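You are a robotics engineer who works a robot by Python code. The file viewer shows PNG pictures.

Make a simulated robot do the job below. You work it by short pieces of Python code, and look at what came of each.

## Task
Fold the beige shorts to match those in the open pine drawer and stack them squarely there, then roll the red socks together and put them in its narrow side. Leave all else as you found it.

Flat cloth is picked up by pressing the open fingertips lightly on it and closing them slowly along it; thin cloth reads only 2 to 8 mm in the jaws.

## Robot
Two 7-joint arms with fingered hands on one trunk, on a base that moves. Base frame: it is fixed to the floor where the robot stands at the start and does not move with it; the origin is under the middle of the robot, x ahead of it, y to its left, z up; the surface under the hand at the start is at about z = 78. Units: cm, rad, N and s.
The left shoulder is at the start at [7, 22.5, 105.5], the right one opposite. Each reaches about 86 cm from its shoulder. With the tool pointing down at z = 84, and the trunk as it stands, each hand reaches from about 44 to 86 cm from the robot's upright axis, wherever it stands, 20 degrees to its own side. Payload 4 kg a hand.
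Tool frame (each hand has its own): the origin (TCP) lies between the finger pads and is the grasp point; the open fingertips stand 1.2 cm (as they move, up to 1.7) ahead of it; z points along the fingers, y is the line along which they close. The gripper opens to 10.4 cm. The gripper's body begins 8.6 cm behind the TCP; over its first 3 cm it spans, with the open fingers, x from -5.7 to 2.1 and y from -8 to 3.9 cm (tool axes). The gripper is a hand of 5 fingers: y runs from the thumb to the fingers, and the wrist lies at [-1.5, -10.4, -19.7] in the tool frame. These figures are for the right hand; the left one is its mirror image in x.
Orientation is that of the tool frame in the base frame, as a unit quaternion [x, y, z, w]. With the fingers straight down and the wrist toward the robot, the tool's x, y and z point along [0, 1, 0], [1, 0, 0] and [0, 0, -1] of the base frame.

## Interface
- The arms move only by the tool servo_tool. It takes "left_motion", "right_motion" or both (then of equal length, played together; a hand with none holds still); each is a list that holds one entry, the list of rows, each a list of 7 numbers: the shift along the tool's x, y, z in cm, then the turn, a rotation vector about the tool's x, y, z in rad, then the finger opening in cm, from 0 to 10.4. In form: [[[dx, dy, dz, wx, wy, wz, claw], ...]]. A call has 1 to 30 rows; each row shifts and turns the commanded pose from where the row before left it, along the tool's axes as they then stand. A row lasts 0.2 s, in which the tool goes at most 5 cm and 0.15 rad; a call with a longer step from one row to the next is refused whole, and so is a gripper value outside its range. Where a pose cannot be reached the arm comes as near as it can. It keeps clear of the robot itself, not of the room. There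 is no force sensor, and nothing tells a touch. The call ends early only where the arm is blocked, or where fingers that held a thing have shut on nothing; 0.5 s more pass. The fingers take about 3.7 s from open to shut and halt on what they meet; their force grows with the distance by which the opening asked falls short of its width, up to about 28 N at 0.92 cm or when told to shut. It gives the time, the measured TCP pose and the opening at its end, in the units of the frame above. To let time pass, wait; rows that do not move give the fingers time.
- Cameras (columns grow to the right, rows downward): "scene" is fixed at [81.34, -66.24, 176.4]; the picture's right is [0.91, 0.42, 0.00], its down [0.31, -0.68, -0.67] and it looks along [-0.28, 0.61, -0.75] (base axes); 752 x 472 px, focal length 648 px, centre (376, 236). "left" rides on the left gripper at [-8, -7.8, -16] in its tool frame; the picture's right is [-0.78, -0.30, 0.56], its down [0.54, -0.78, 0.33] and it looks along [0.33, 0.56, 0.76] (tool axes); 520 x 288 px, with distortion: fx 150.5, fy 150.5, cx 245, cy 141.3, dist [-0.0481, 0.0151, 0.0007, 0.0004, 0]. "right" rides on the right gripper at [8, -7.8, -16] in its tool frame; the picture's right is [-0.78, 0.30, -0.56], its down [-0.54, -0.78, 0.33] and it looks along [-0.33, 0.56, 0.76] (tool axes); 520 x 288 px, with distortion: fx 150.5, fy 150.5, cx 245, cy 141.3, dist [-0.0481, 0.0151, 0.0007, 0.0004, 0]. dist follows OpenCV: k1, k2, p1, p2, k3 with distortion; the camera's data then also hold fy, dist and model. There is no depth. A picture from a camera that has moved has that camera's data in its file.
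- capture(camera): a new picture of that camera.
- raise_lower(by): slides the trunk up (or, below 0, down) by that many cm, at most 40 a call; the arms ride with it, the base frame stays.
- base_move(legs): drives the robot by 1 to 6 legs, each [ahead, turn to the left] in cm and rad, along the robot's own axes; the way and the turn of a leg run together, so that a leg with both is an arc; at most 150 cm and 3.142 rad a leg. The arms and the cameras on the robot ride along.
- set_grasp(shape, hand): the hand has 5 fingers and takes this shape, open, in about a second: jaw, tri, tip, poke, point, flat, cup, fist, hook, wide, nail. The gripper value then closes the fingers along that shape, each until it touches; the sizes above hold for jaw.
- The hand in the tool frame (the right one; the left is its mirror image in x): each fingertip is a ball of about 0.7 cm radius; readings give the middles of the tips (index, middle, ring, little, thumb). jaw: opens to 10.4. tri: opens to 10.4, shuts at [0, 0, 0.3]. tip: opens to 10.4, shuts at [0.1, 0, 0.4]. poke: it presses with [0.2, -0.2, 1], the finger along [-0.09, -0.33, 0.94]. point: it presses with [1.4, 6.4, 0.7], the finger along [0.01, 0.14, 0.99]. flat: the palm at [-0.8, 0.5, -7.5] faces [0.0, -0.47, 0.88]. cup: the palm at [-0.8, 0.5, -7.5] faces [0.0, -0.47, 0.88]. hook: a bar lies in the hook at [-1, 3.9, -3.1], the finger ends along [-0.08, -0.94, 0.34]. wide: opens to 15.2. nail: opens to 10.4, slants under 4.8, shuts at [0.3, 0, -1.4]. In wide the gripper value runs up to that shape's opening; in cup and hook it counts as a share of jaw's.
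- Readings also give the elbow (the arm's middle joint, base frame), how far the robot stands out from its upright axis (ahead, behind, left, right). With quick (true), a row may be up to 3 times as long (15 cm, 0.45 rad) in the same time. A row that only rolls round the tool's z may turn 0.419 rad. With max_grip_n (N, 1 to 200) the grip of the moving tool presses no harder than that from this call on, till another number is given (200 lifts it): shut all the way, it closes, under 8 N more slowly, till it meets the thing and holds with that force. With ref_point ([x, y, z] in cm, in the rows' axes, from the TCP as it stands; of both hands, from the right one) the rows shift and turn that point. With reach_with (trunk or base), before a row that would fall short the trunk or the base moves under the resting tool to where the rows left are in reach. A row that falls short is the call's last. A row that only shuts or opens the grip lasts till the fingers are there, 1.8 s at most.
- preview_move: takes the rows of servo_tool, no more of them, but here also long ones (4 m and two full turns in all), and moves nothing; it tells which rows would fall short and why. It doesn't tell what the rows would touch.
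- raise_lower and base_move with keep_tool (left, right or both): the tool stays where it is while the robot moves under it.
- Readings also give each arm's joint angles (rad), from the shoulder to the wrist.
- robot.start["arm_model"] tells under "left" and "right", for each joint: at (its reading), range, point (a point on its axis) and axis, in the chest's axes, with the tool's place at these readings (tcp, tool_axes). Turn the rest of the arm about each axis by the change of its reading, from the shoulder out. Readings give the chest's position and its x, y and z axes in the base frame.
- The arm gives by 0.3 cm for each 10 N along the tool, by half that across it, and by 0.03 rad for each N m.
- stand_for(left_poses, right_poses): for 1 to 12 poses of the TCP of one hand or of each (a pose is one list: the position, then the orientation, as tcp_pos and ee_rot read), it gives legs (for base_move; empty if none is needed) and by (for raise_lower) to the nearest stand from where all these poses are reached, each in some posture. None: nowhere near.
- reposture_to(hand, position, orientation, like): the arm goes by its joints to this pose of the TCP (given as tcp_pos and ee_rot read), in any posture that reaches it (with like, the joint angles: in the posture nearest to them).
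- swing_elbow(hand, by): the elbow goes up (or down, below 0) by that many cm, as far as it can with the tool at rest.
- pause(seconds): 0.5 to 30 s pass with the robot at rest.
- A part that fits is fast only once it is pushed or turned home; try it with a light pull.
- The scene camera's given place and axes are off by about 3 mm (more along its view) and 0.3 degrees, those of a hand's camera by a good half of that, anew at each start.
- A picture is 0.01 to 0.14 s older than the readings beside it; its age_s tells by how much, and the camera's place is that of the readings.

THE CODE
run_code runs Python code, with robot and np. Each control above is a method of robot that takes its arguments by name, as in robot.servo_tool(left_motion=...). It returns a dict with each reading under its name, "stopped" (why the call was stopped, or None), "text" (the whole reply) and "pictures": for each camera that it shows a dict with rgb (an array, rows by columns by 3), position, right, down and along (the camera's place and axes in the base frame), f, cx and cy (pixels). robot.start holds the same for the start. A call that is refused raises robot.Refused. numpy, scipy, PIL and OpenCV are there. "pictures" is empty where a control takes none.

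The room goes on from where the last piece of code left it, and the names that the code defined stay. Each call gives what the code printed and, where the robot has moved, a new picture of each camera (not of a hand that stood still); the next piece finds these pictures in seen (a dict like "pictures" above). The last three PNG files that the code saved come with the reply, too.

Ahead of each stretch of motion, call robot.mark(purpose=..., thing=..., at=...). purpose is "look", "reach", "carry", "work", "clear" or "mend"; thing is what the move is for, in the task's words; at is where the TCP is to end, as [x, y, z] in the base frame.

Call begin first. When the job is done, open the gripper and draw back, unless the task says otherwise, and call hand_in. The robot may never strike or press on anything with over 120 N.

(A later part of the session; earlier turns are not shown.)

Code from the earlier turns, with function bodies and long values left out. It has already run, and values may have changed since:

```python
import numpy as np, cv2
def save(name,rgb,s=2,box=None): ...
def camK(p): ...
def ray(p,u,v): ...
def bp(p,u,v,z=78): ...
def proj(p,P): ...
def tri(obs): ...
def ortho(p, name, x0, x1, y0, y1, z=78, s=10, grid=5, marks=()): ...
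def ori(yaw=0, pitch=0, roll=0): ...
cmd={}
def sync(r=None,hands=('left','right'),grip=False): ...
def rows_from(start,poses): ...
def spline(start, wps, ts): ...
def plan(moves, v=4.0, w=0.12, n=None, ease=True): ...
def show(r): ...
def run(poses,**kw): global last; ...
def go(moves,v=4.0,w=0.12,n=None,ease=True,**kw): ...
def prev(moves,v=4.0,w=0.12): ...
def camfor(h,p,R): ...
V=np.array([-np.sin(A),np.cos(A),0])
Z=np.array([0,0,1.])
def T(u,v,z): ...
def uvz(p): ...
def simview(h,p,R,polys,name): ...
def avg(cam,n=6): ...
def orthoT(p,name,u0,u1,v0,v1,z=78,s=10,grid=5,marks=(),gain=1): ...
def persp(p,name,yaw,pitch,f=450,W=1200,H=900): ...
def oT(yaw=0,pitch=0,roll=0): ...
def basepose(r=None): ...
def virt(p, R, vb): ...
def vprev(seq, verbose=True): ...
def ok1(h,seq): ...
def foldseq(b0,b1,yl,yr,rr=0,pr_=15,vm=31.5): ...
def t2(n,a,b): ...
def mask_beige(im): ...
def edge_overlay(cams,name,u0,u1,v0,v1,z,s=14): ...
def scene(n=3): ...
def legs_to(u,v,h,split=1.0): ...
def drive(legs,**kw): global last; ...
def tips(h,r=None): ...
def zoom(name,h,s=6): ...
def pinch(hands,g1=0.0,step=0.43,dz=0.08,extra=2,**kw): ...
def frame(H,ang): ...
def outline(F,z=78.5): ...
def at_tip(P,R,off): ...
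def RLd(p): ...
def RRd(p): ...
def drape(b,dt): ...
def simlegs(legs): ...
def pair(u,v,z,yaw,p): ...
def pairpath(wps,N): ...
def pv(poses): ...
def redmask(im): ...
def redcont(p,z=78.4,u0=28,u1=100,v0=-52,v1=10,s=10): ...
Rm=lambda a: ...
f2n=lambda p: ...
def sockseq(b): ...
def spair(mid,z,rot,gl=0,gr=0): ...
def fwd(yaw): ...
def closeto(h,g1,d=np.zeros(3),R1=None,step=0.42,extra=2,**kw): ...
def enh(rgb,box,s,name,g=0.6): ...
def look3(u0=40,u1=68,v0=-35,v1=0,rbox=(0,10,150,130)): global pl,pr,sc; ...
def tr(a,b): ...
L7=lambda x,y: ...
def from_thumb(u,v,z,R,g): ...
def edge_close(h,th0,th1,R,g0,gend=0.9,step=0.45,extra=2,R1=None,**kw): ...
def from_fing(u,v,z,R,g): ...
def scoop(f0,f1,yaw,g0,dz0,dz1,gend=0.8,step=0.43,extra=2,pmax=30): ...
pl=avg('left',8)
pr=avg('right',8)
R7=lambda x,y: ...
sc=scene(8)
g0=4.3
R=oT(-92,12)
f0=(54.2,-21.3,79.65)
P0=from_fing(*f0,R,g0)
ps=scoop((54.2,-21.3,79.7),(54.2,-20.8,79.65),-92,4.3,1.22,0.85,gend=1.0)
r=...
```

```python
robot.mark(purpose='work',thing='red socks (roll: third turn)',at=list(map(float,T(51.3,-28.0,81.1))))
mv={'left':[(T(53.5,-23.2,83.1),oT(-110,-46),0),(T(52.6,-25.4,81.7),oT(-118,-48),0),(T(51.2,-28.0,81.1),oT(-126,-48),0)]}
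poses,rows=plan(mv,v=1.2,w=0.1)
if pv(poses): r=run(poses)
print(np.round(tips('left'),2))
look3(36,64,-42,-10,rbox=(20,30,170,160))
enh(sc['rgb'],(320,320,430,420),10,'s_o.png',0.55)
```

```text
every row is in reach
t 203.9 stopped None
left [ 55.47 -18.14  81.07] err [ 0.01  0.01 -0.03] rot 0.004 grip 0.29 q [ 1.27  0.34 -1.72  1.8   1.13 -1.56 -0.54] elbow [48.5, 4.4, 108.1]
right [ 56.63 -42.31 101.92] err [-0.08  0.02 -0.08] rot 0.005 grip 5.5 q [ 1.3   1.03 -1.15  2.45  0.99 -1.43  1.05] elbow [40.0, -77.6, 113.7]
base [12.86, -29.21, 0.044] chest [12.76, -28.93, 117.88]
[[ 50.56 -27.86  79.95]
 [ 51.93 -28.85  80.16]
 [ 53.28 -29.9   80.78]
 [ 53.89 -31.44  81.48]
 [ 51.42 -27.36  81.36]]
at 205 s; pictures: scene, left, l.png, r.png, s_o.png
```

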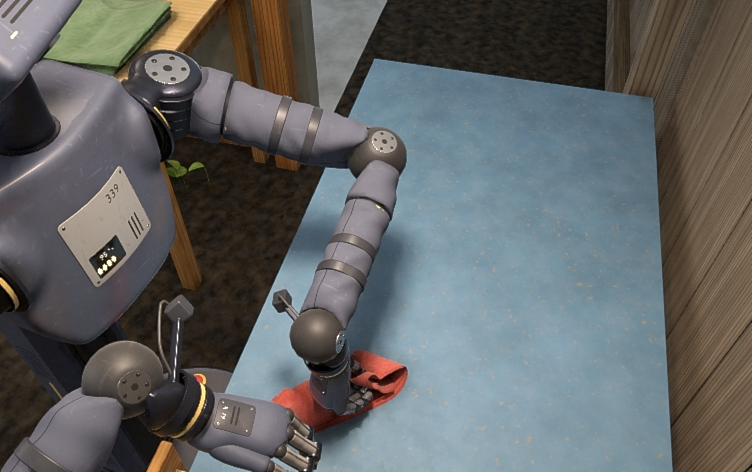

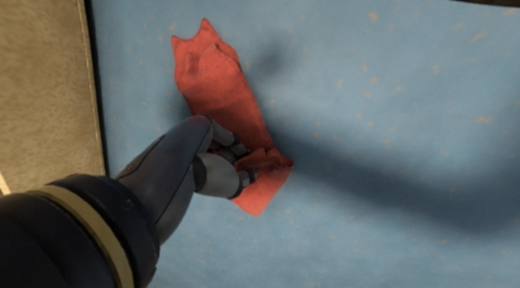

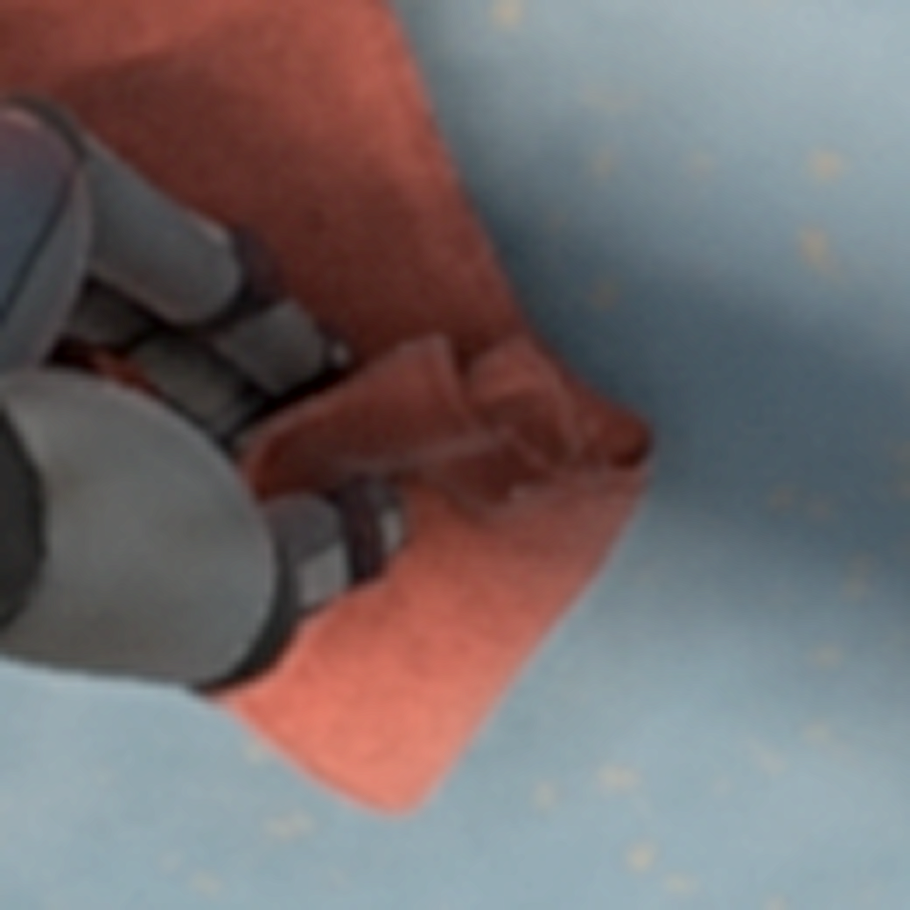

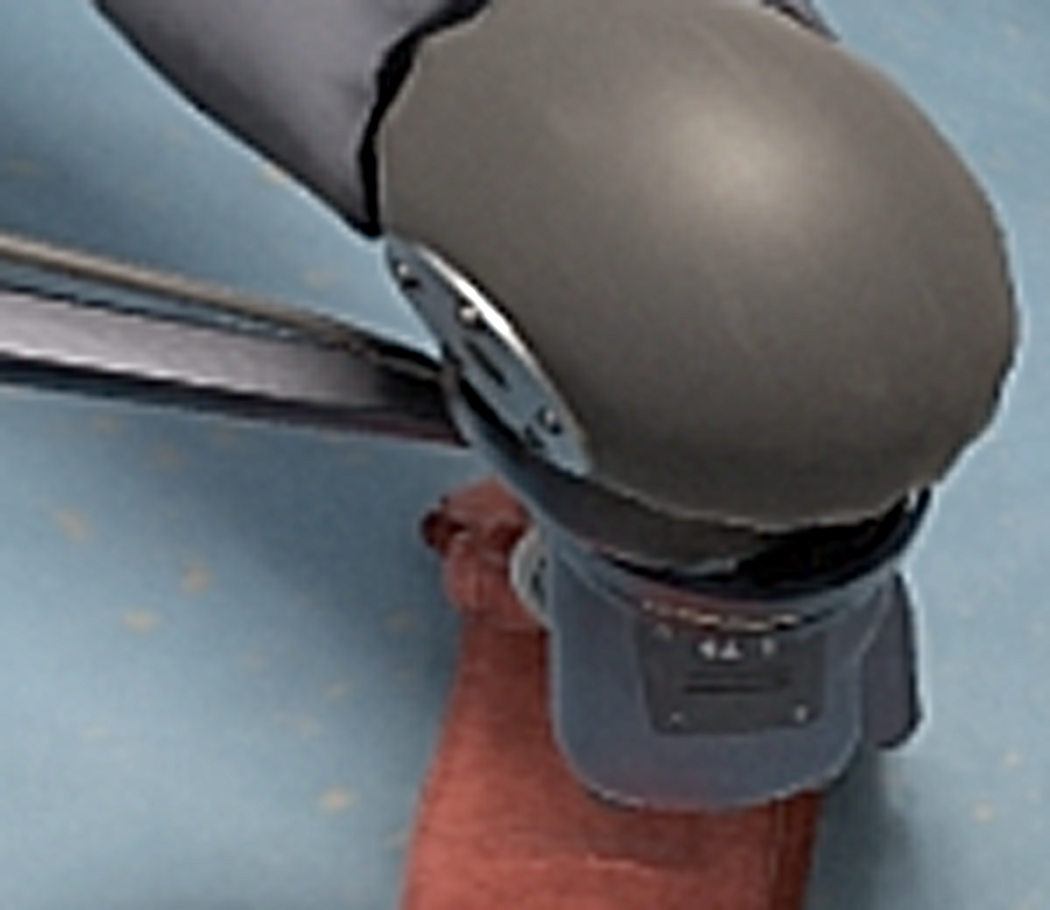

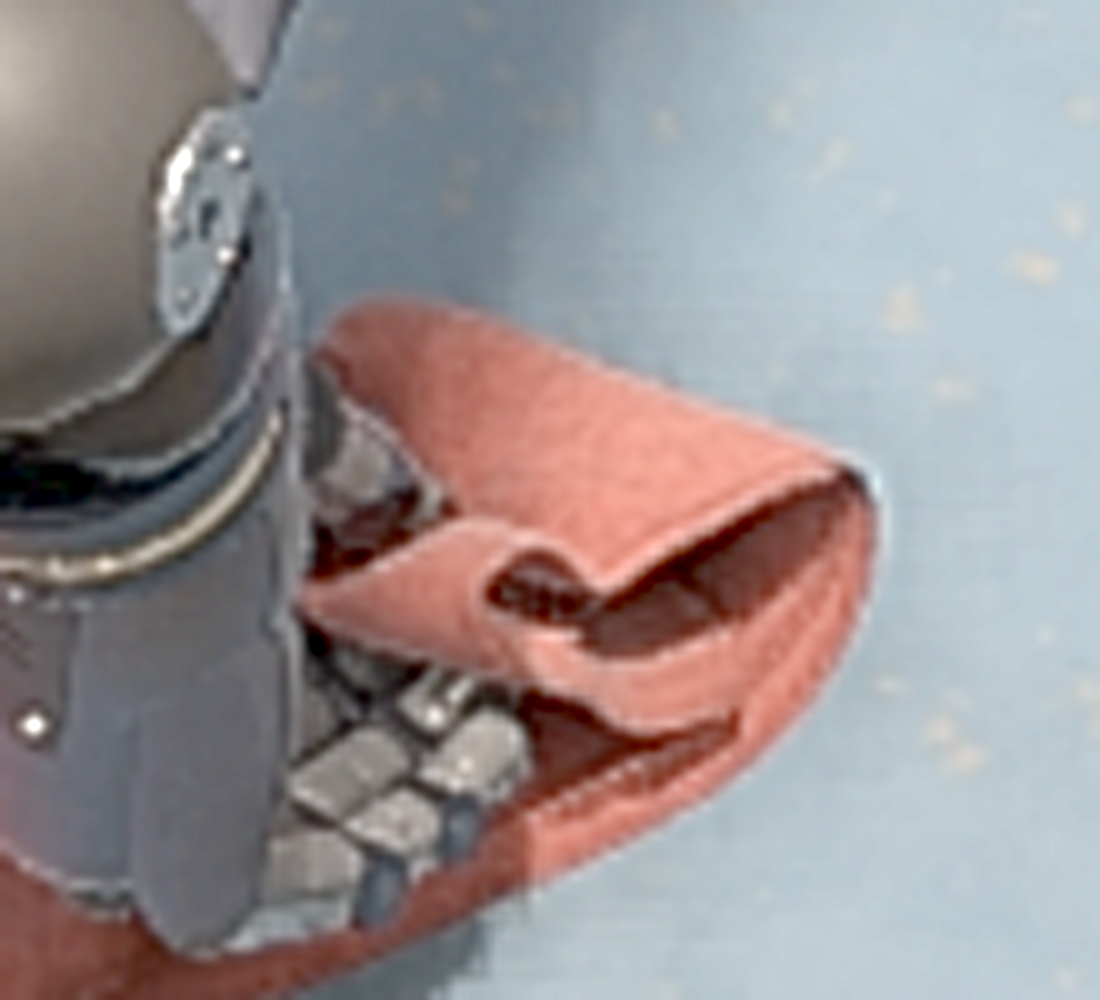

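```python
th=tips('left')[4].copy(); print(th)
fw=np.array([np.cos(np.radians(-130)),np.sin(np.radians(-130)),0])
p0,R0_,g0=cmd['left']
# thumb position as the model has it for the present command
thm=uvz(p0+R0_.apply([-0.05,-(0.3/2+0.8),0.31])); print(thm)
ps=[]
sched=[(0.9,-45,0.0,0.0),(1.5,-39,0.1,0.0),(2.1,-32,0.3,-0.05),(2.7,-25,0.6,-0.1),(3.3,-18,1.1,-0.15),(3.9,-11,1.8,-0.2),(4.4,-5,2.5,-0.25),(4.8,0,3.1,-0.3),(5.0,2,3.4,-0.3)]
for g,pit,d,dz in sched:
    R=oT(-126-4*d/3.4,pit);t=thm+fw*d+np.array([0,0,dz-0.15])
    ps.append((from_thumb(*t,R,g),R,g))
print([np.round(uvz(p[0]+p[1].apply([0,p[2]/2+0.69,0.42])),1) for p in ps])
robot.mark(purpose='work',thing='red socks (roll on with the thumb)',at=list(map(float,ps[-1][0])))
if pv({'left':ps}): r=run({'left':ps})
print(np.round(tips('left'),2))
look3(36,64,-42,-10,rbox=(20,30,170,160))
enh(sc['rgb'],(310,320,430,430),9,'s_o.png',0.55)
```

```text
[ 51.42 -27.36  81.36]
[ 51.67 -27.27  81.6 ]
[array([ 50.8, -28.6,  79.7]), array([ 50.3, -29.2,  79.5]), array([ 49.7, -29.9,  79.4]), array([ 49.1, -30.8,  79.5]), array([ 48.3, -31.7,  79.7]), array([ 47.3, -32.8,  80.1]), array([ 46.4, -33.8,  80.6]), array([ 45.7, -34.5,  81. ]), array([ 45.3, -34.9,  81.3])]
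every row is in reach
t 207.3 stopped None
left [ 52.53 -23.21  81.55] err [-0.01 -0.01 -0.02] rot 0.005 grip 4.85 q [ 1.02  0.59 -1.38  1.72  1.73 -1.2  -1.17] elbow [42.5, 11.8, 103.4]
right [ 56.63 -42.3  101.92] err [-0.08  0.03 -0.08] rot 0.004 grip 5.5 q [ 1.3   1.03 -1.15  2.45  0.99 -1.43  1.05] elbow [40.0, -77.6, 113.7]
base [12.86, -29.21, 0.044] chest [12.76, -28.92, 117.88]
[[ 44.81 -34.49  81.29]
 [ 46.19 -35.56  81.26]
 [ 47.35 -36.63  81.65]
 [ 48.52 -37.75  82.86]
 [ 49.47 -29.89  81.14]]
at 208 s; pictures: scene, left, l.png, r.png, s_o.png
```

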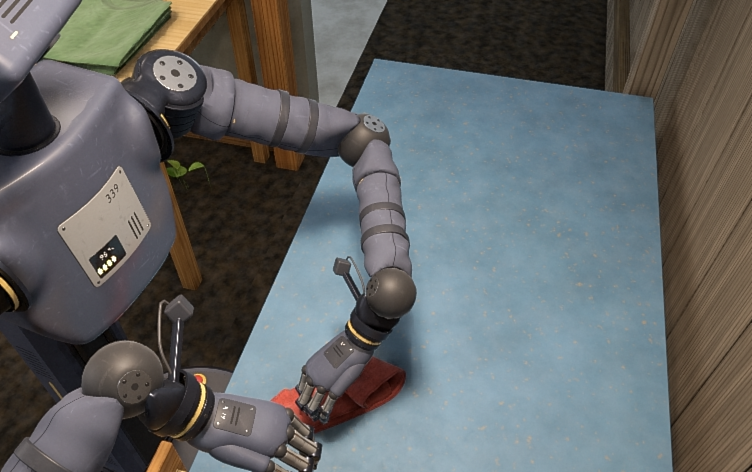

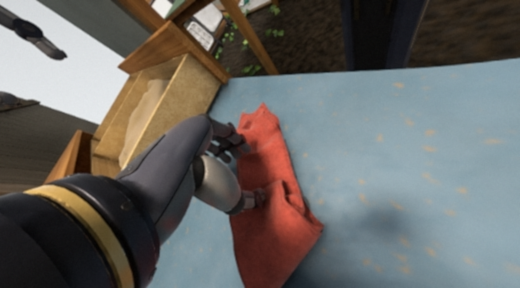

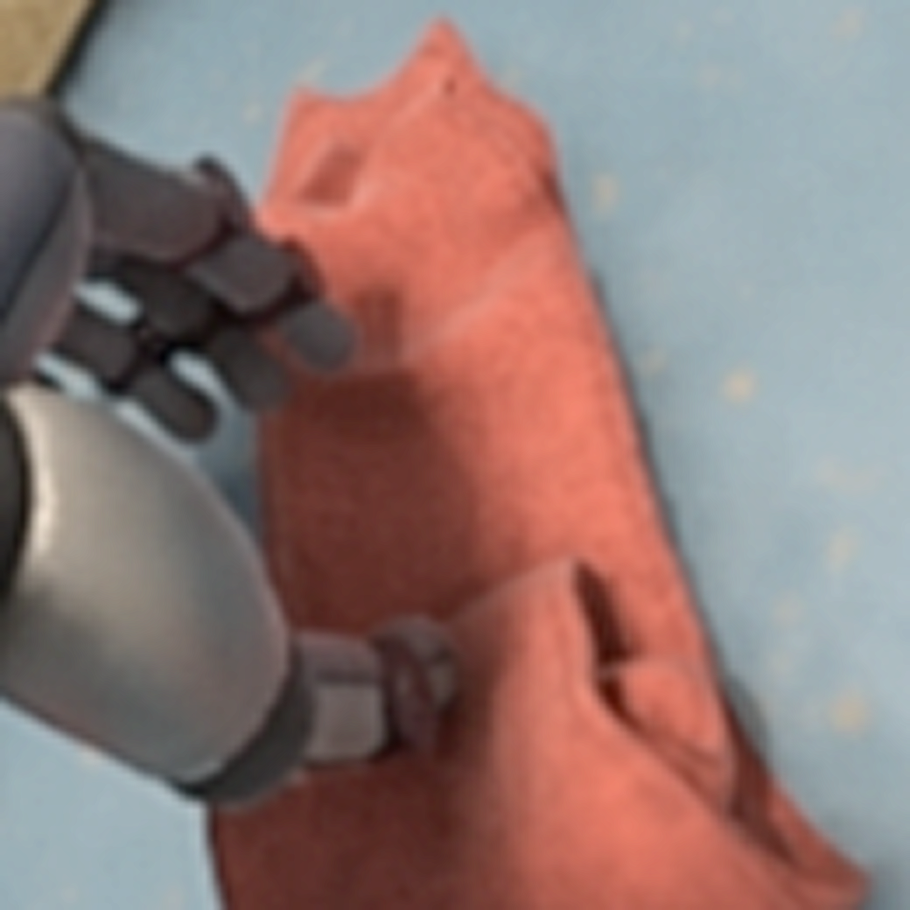

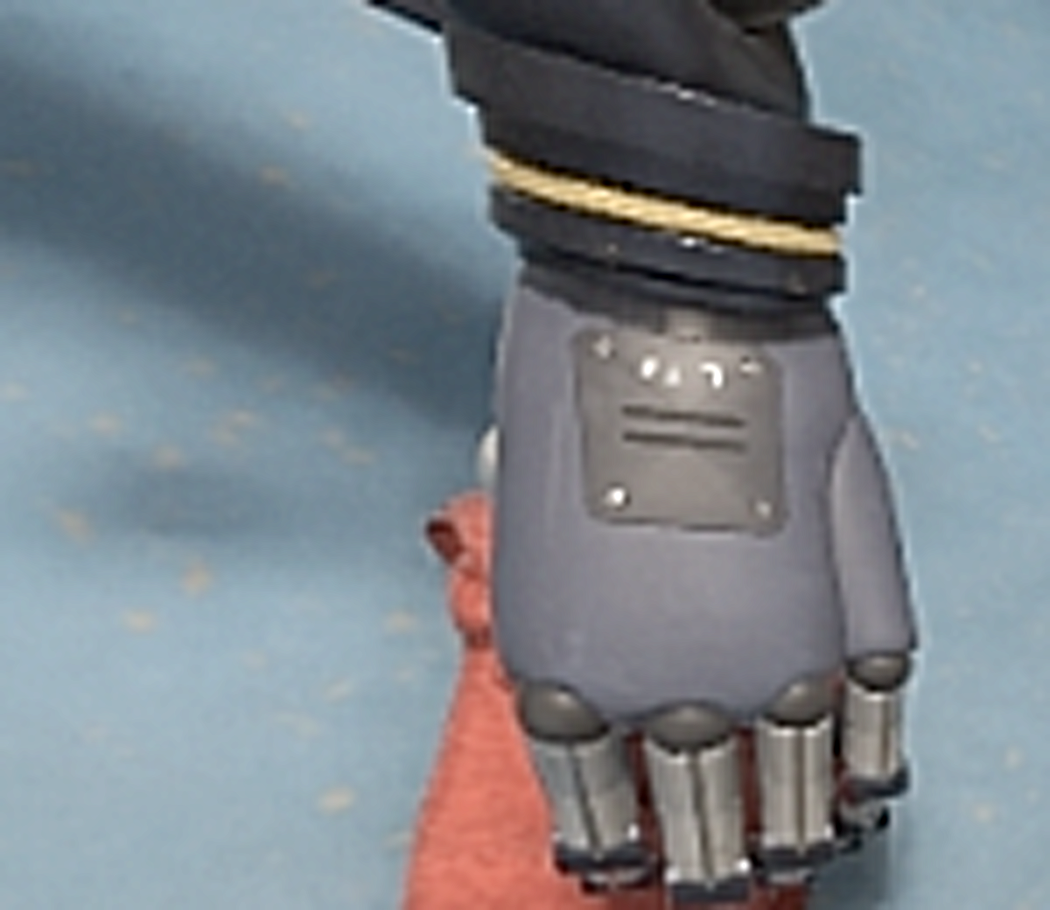

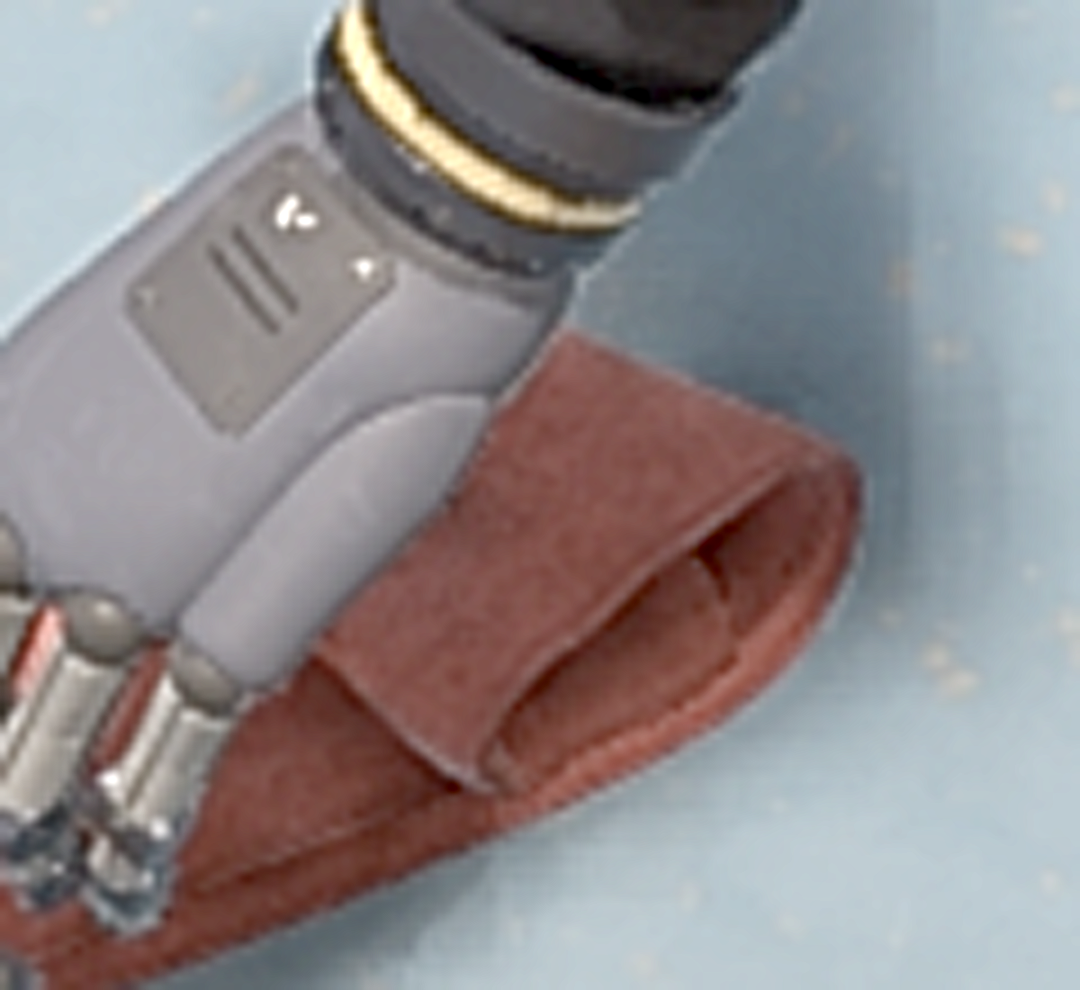

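```python
p0=cmd['left'][0].copy()
robot.mark(purpose='reach',thing='red socks (roll: fourth turn)',at=list(map(float,T(54,-24,86))))
mv={'left':[(p0+2.6*Z+0.3*fwd(-130),oT(-129,4),5.2),(T(50.3,-28.8,86.2),oT(-124,8),5.8),(T(54,-23.5,86),oT(-117,12),6.4)]}
poses,rows=plan(mv,v=2.2,w=0.13)
if pv(poses): r=run(poses)
print(np.round(tips('left'),2))
look3(34,64,-44,-12,rbox=(20,40,170,180))
```

```text
every row is in reach
t 210.5 stopped None
left [ 57.36 -13.19  85.93] err [-0.03  0.03 -0.07] rot 0.004 grip 6.36 q [ 0.98  0.84 -1.19  1.62  2.02 -1.24 -1.35] elbow [37.6, 18.0, 105.5]
right [ 56.64 -42.31 101.91] err [-0.07  0.02 -0.09] rot 0.004 grip 5.5 q [ 1.29  1.03 -1.15  2.45  0.98 -1.43  1.05] elbow [40.0, -77.6, 113.7]
base [12.86, -29.21, 0.044] chest [12.77, -28.93, 118.0]
[[ 51.67 -26.69  86.31]
 [ 53.22 -27.3   86.39]
 [ 54.79 -28.2   86.78]
 [ 56.06 -28.71  87.95]
 [ 55.81 -19.99  84.87]]
at 210 s; pictures: scene, left, l.png, r.png, s_o.png
```

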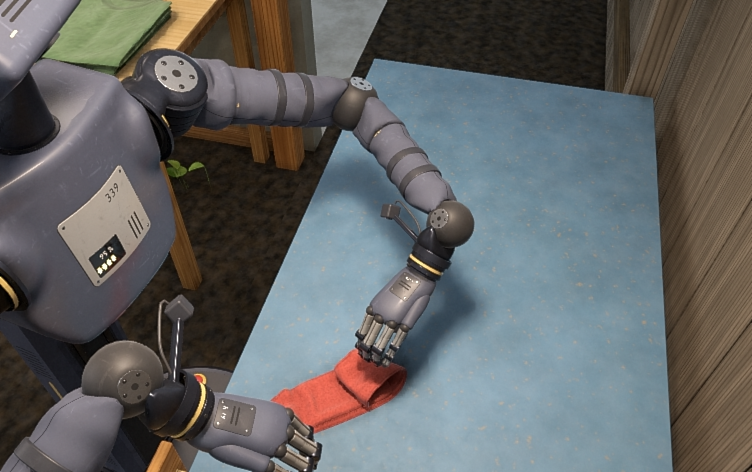

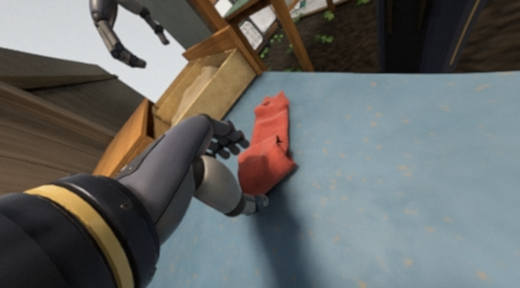

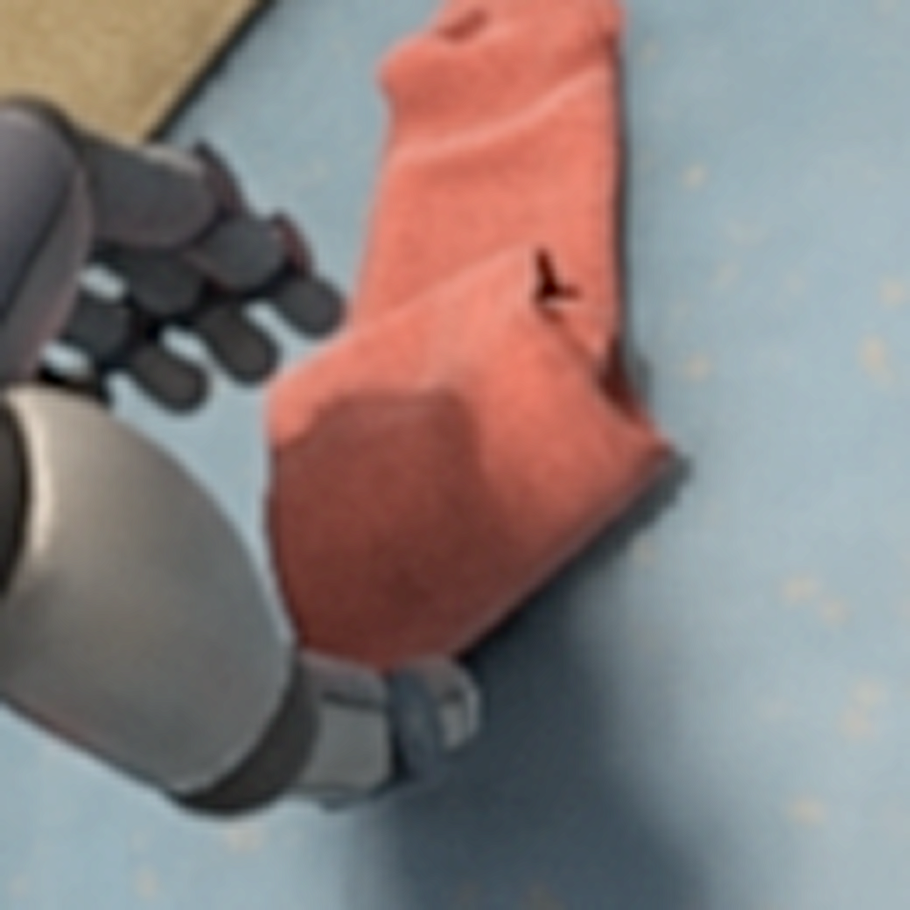

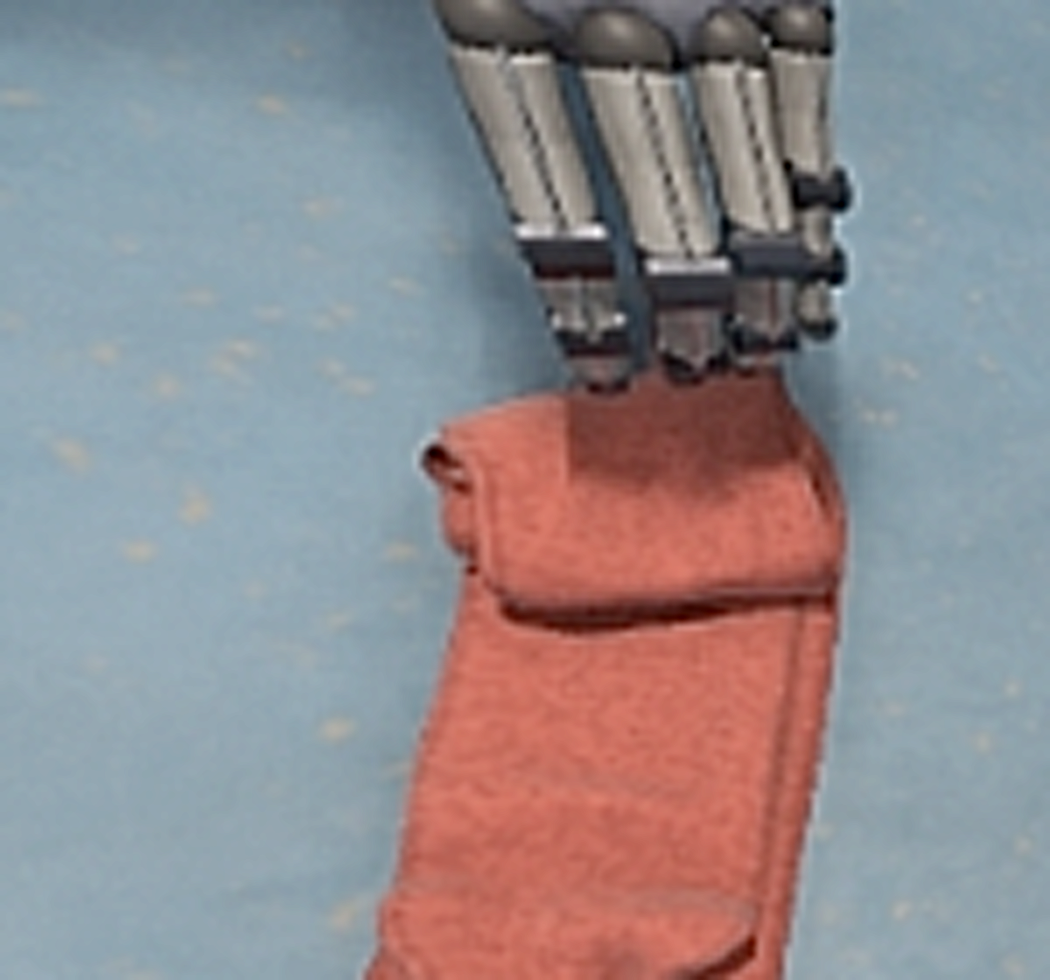

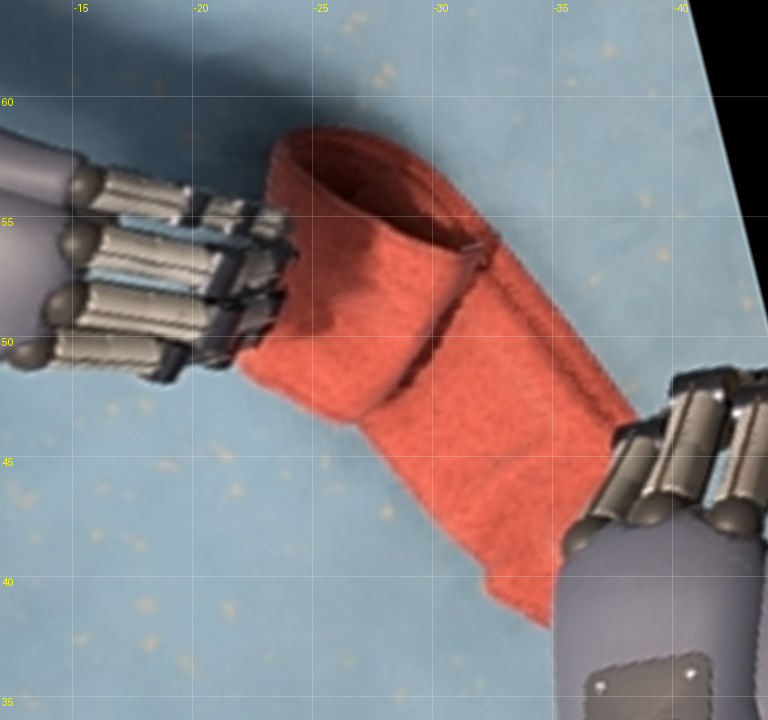

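```python
g0=3.7;yaw=-108;R=oT(yaw,16)
f0=(52.9,-26.5,79.9)
P0=from_fing(*f0,R,g0)
print(np.round(uvz(P0+R.apply([-0.05,-(g0/2+0.8),0.31])),2))
robot.mark(purpose='reach',thing='red socks (roll: fourth turn)',at=list(map(float,P0)))
r=go({'left':[(P0+3.0*Z-0.6*fwd(yaw),oT(-110,15),g0+0.6),(P0,R,g0)]},v=2,w=0.11)
print(np.round(tips('left'),2))
look3(34,64,-44,-12,rbox=(20,40,170,180))
```

```text
[ 54.4  -21.72  78.56]
t 211.8 stopped None
left [ 57.16 -13.87  79.82] err [-0.03 -0.03  0.24] rot 0.007 grip 3.84 q [ 0.83  0.85 -1.2   1.58  2.04 -1.04 -1.42] elbow [35.4, 18.1, 102.8]
right [ 56.56 -42.3  101.94] err [-0.15  0.03 -0.06] rot 0.005 grip 5.5 q [ 1.3   1.03 -1.15  2.45  0.99 -1.43  1.05] elbow [40.0, -77.6, 113.7]
base [12.85, -29.21, 0.044] chest [12.68, -28.93, 117.87]
[[ 52.32 -26.26  80.23]
 [ 53.92 -26.87  80.33]
 [ 55.49 -27.    80.49]
 [ 57.18 -27.35  81.69]
 [ 54.14 -22.25  79.16]]
at 213 s; pictures: scene, left, l.png, r.png, s_o.png
```

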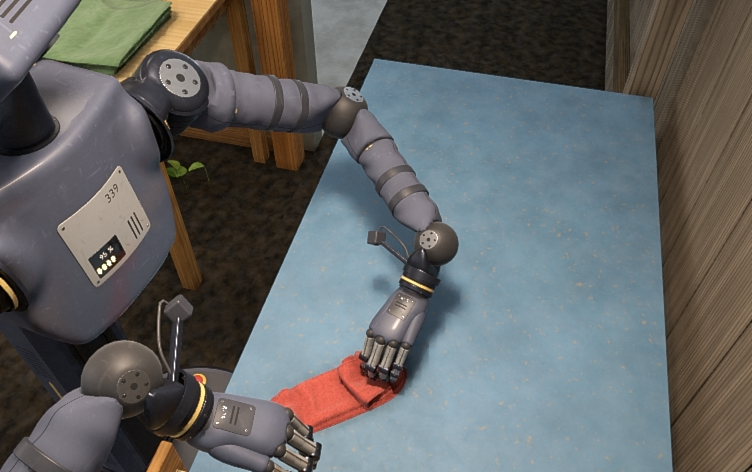

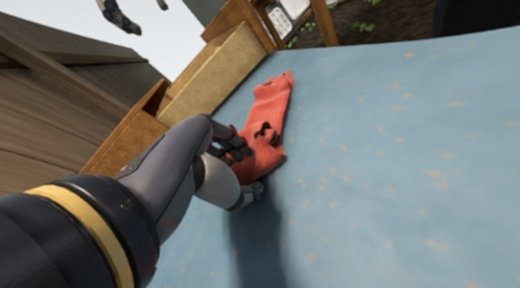

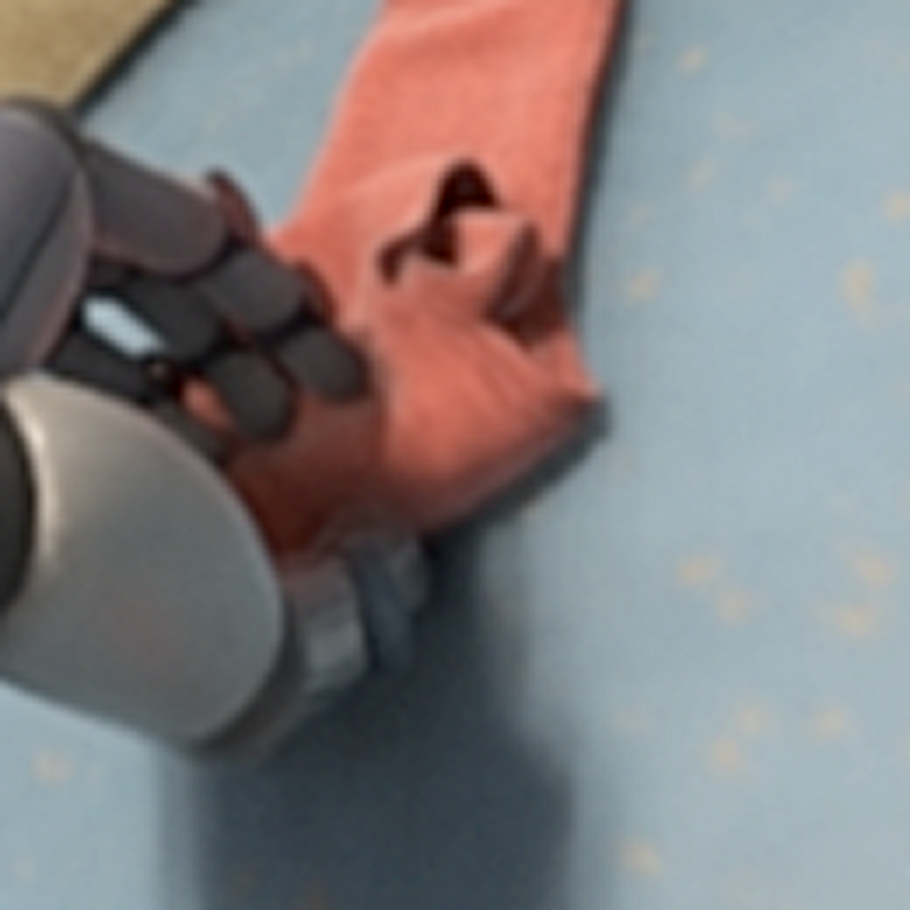

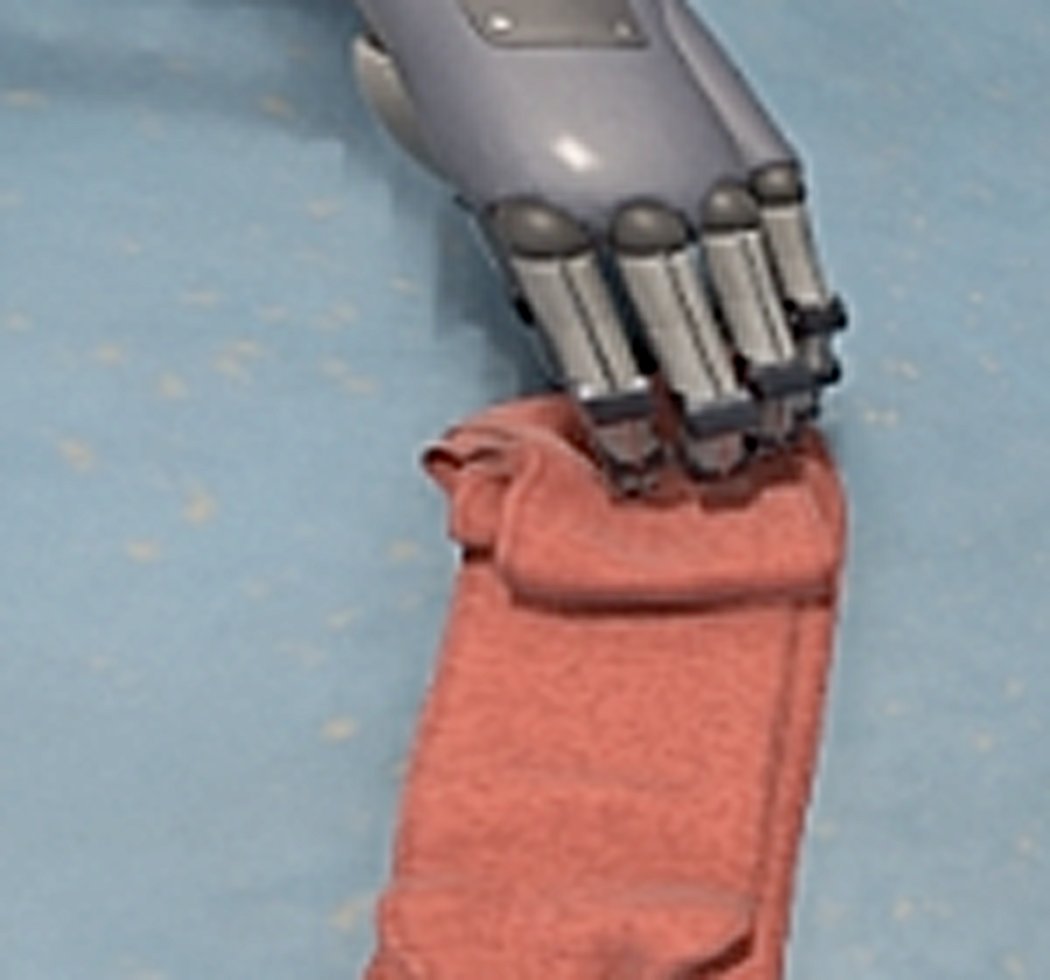

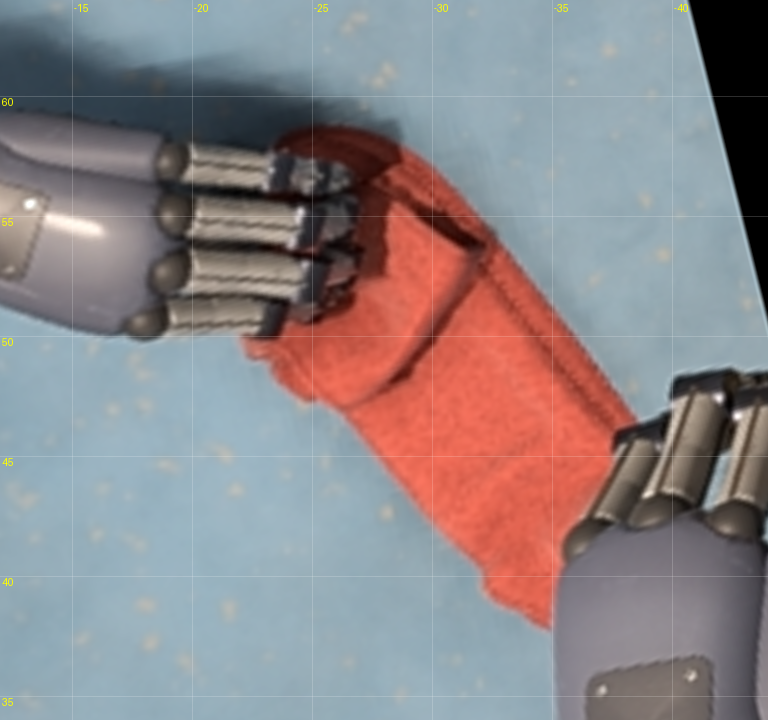

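```python
robot.mark(purpose='work',thing='red socks (roll: fourth turn)',at=list(map(float,T(50.2,-29.4,84.8))))
ps=scoop((52.9,-26.5,79.95),(53.0,-26.2,79.85),-108,3.7,1.42,0.95,gend=1.1)
r=run({'left':ps},max_grip_n=14)
print(np.round(tips('left'),2),r['left_grip_width'])
if r['left_grip_width']>0.4:
    mv={'left':[(T(52.6,-26.0,82.7),oT(-113,6),0),(T(50.2,-29.2,84.8),oT(-126,-22),0)]}
    poses,rows=plan(mv,v=1.4,w=0.12)
    if pv(poses): r=run(poses)
print(np.round(tips('left'),2))
look3(34,64,-44,-12,rbox=(20,40,170,180))
enh(sc['rgb'],(300,320,430,430),8,'s_o.png',0.55)
```

```text
t 215.7 stopped None
left [ 57.1  -14.76  79.94] err [0.03 0.01 0.22] rot 0.007 grip 1.61 q [ 0.76  0.82 -1.13  1.51  2.17 -1.07 -1.55] elbow [34.7, 17.5, 101.2]
right [ 56.57 -42.31 101.94] err [-0.14  0.02 -0.06] rot 0.004 grip 5.5 q [ 1.3   1.03 -1.15  2.45  0.99 -1.43  1.05] elbow [40.0, -77.6, 113.7]
base [12.86, -29.21, 0.044] chest [12.7, -28.93, 117.87]
[[ 52.41 -26.13  80.15]
 [ 53.98 -26.85  80.36]
 [ 55.79 -26.88  80.31]
 [ 57.28 -26.88  81.57]
 [ 53.53 -24.23  79.51]] 1.61
every row is in reach
t 218.0 stopped None
left [ 54.7  -19.53  84.78] err [ 0.   -0.01 -0.02] rot 0.003 grip 0.77 q [ 1.23  0.55 -1.5   1.86  1.45 -1.36 -0.78] elbow [45.6, 10.7, 108.4]
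right [ 56.65 -42.31 101.91] err [-0.06  0.02 -0.09] rot 0.005 grip 5.5 q [ 1.3   1.03 -1.15  2.45  0.99 -1.43  1.05] elbow [40.0, -77.6, 113.7]
base [12.85, -29.21, 0.044] chest [12.79, -28.94, 117.88]
[[ 49.23 -29.55  83.98]
 [ 50.51 -30.75  84.13]
 [ 52.18 -31.31  84.64]
 [ 52.96 -32.71  85.52]
 [ 50.62 -28.36  84.94]]
at 218 s; pictures: scene, left, l.png, r.png, s_o.png
```

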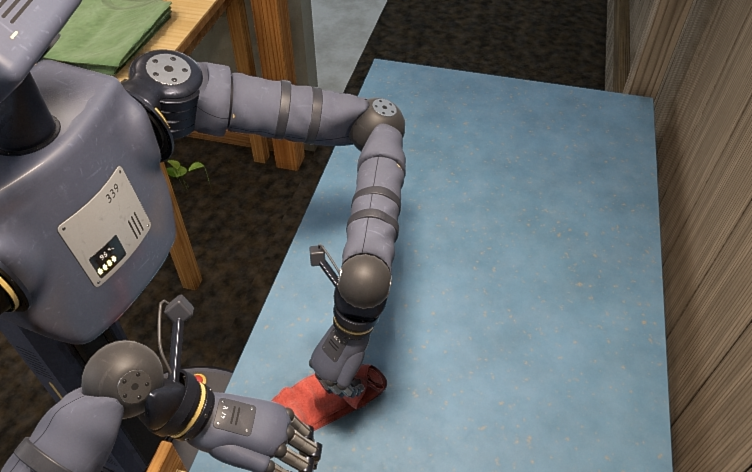

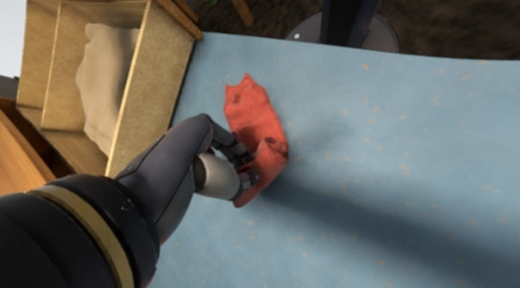

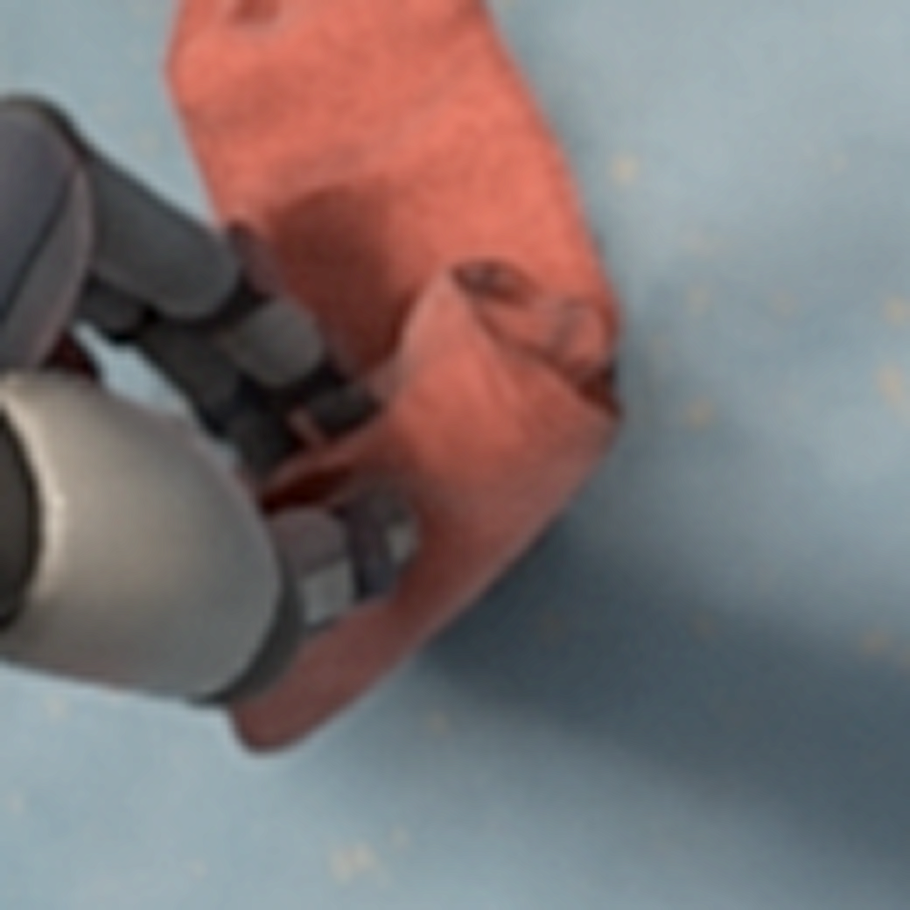

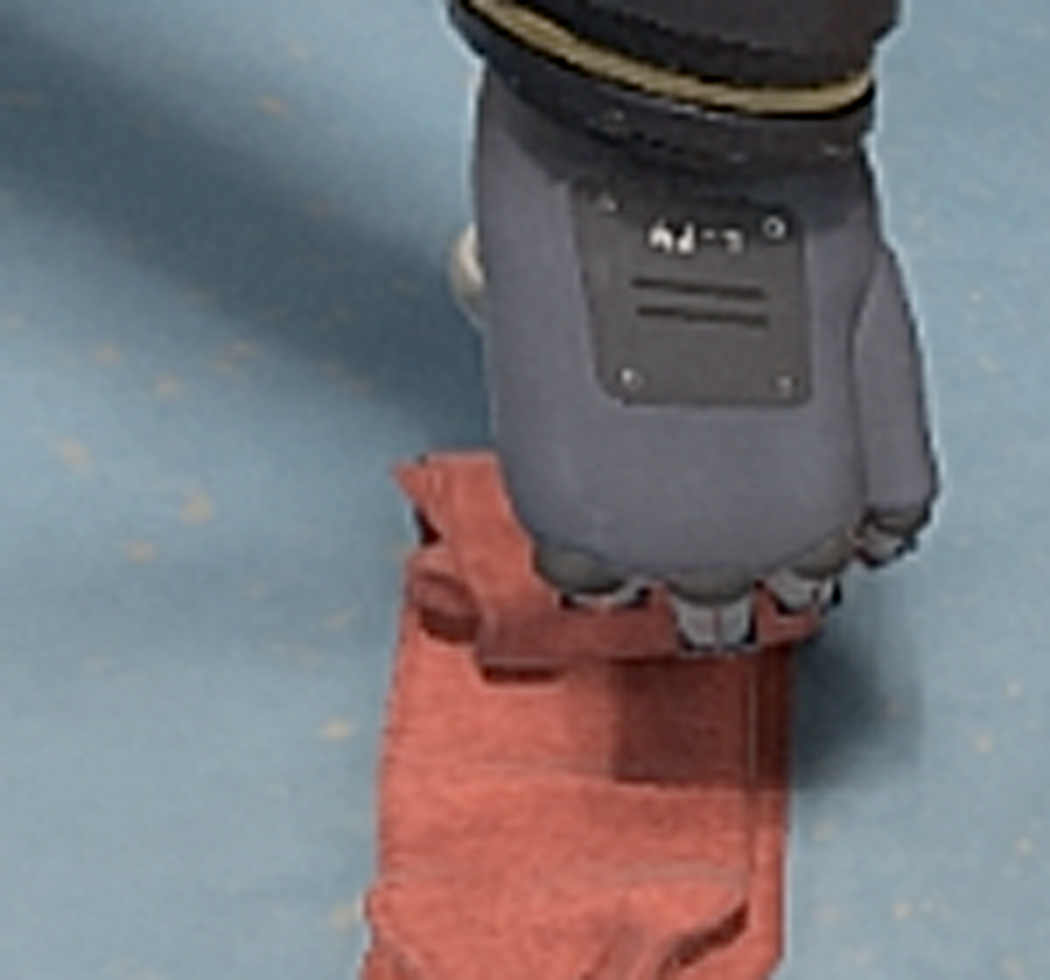

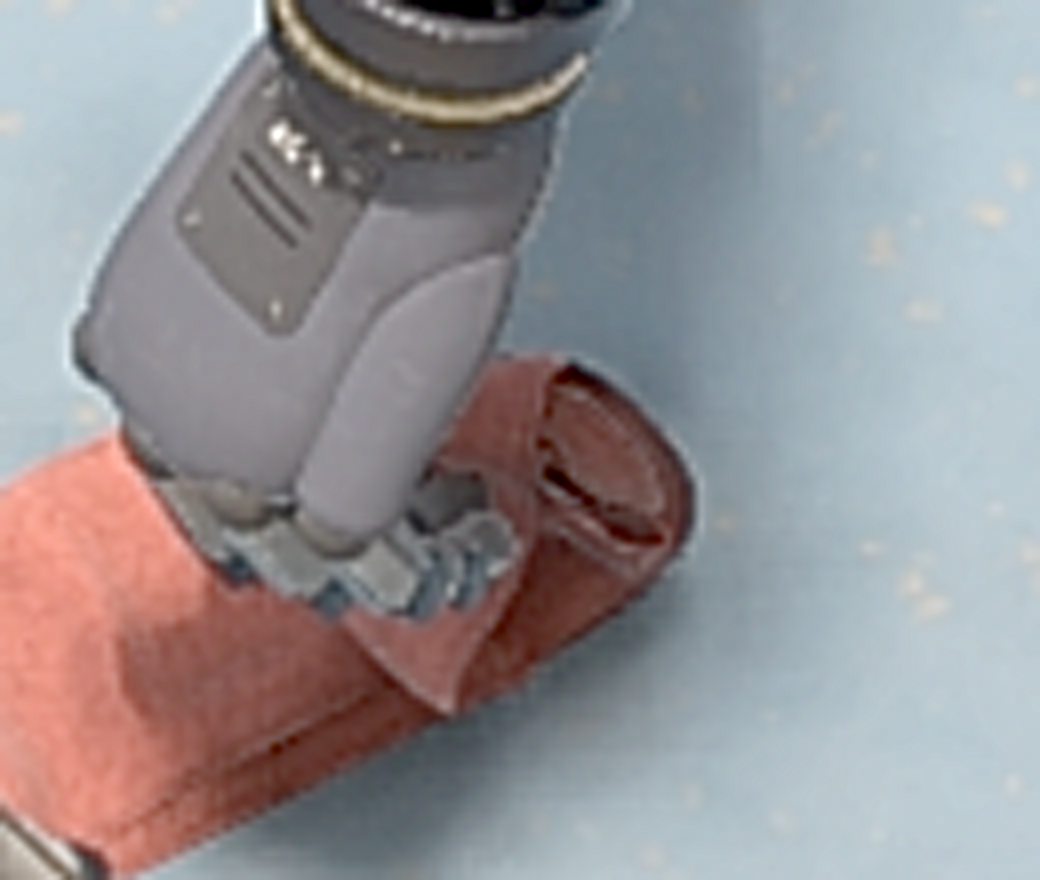

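```python
R7=lambda x,y:(20+x/7-0.43,40+y/7-0.43)
print('nose near',tr(R7(480,655),L7(455,272)))
S8=lambda x,y:(300+x/8-0.44,320+y/8-0.44)
def tr2(a,b):
    t=tri([a,b]); return np.round(uvz(t[0]),1),np.round(t[1],2)
print('nose far',tr2((sc,*S8(452,712)),(pr,*R7(822,632))))
print('bend near',tr(R7(395,470),L7(618,415)))
print('bend far',[np.round(uvz(bp(sc,*S8(695,500),z=z)),1) for z in (79,80,81)])
print('toe',[np.round(uvz(bp(pl,*q,z=78.3)),1) for q in [(247,73),(227,86)]])
pl=avg('left',8);enh(pl['rgb'],(215,60,305,180),9,'l.png',0.7)
```

```text
nose near (array([ 45.8, -29.5,  81.4]), array([0.26, 0.26]))
nose far (array([ 52.3, -33.7,  79.9]), array([0.04, 0.04]))
bend near (array([ 47.3, -25.3,  83.3]), array([0.13, 0.13]))
bend far [array([ 55.8, -27.4,  79. ]), array([ 55.9, -27.9,  80. ]), array([ 56. , -28.5,  81. ])]
toe [array([ 36.5, -37.8,  78.3]), array([ 39.7, -41. ,  78.3])]
at 218 s; pictures: l.png
```

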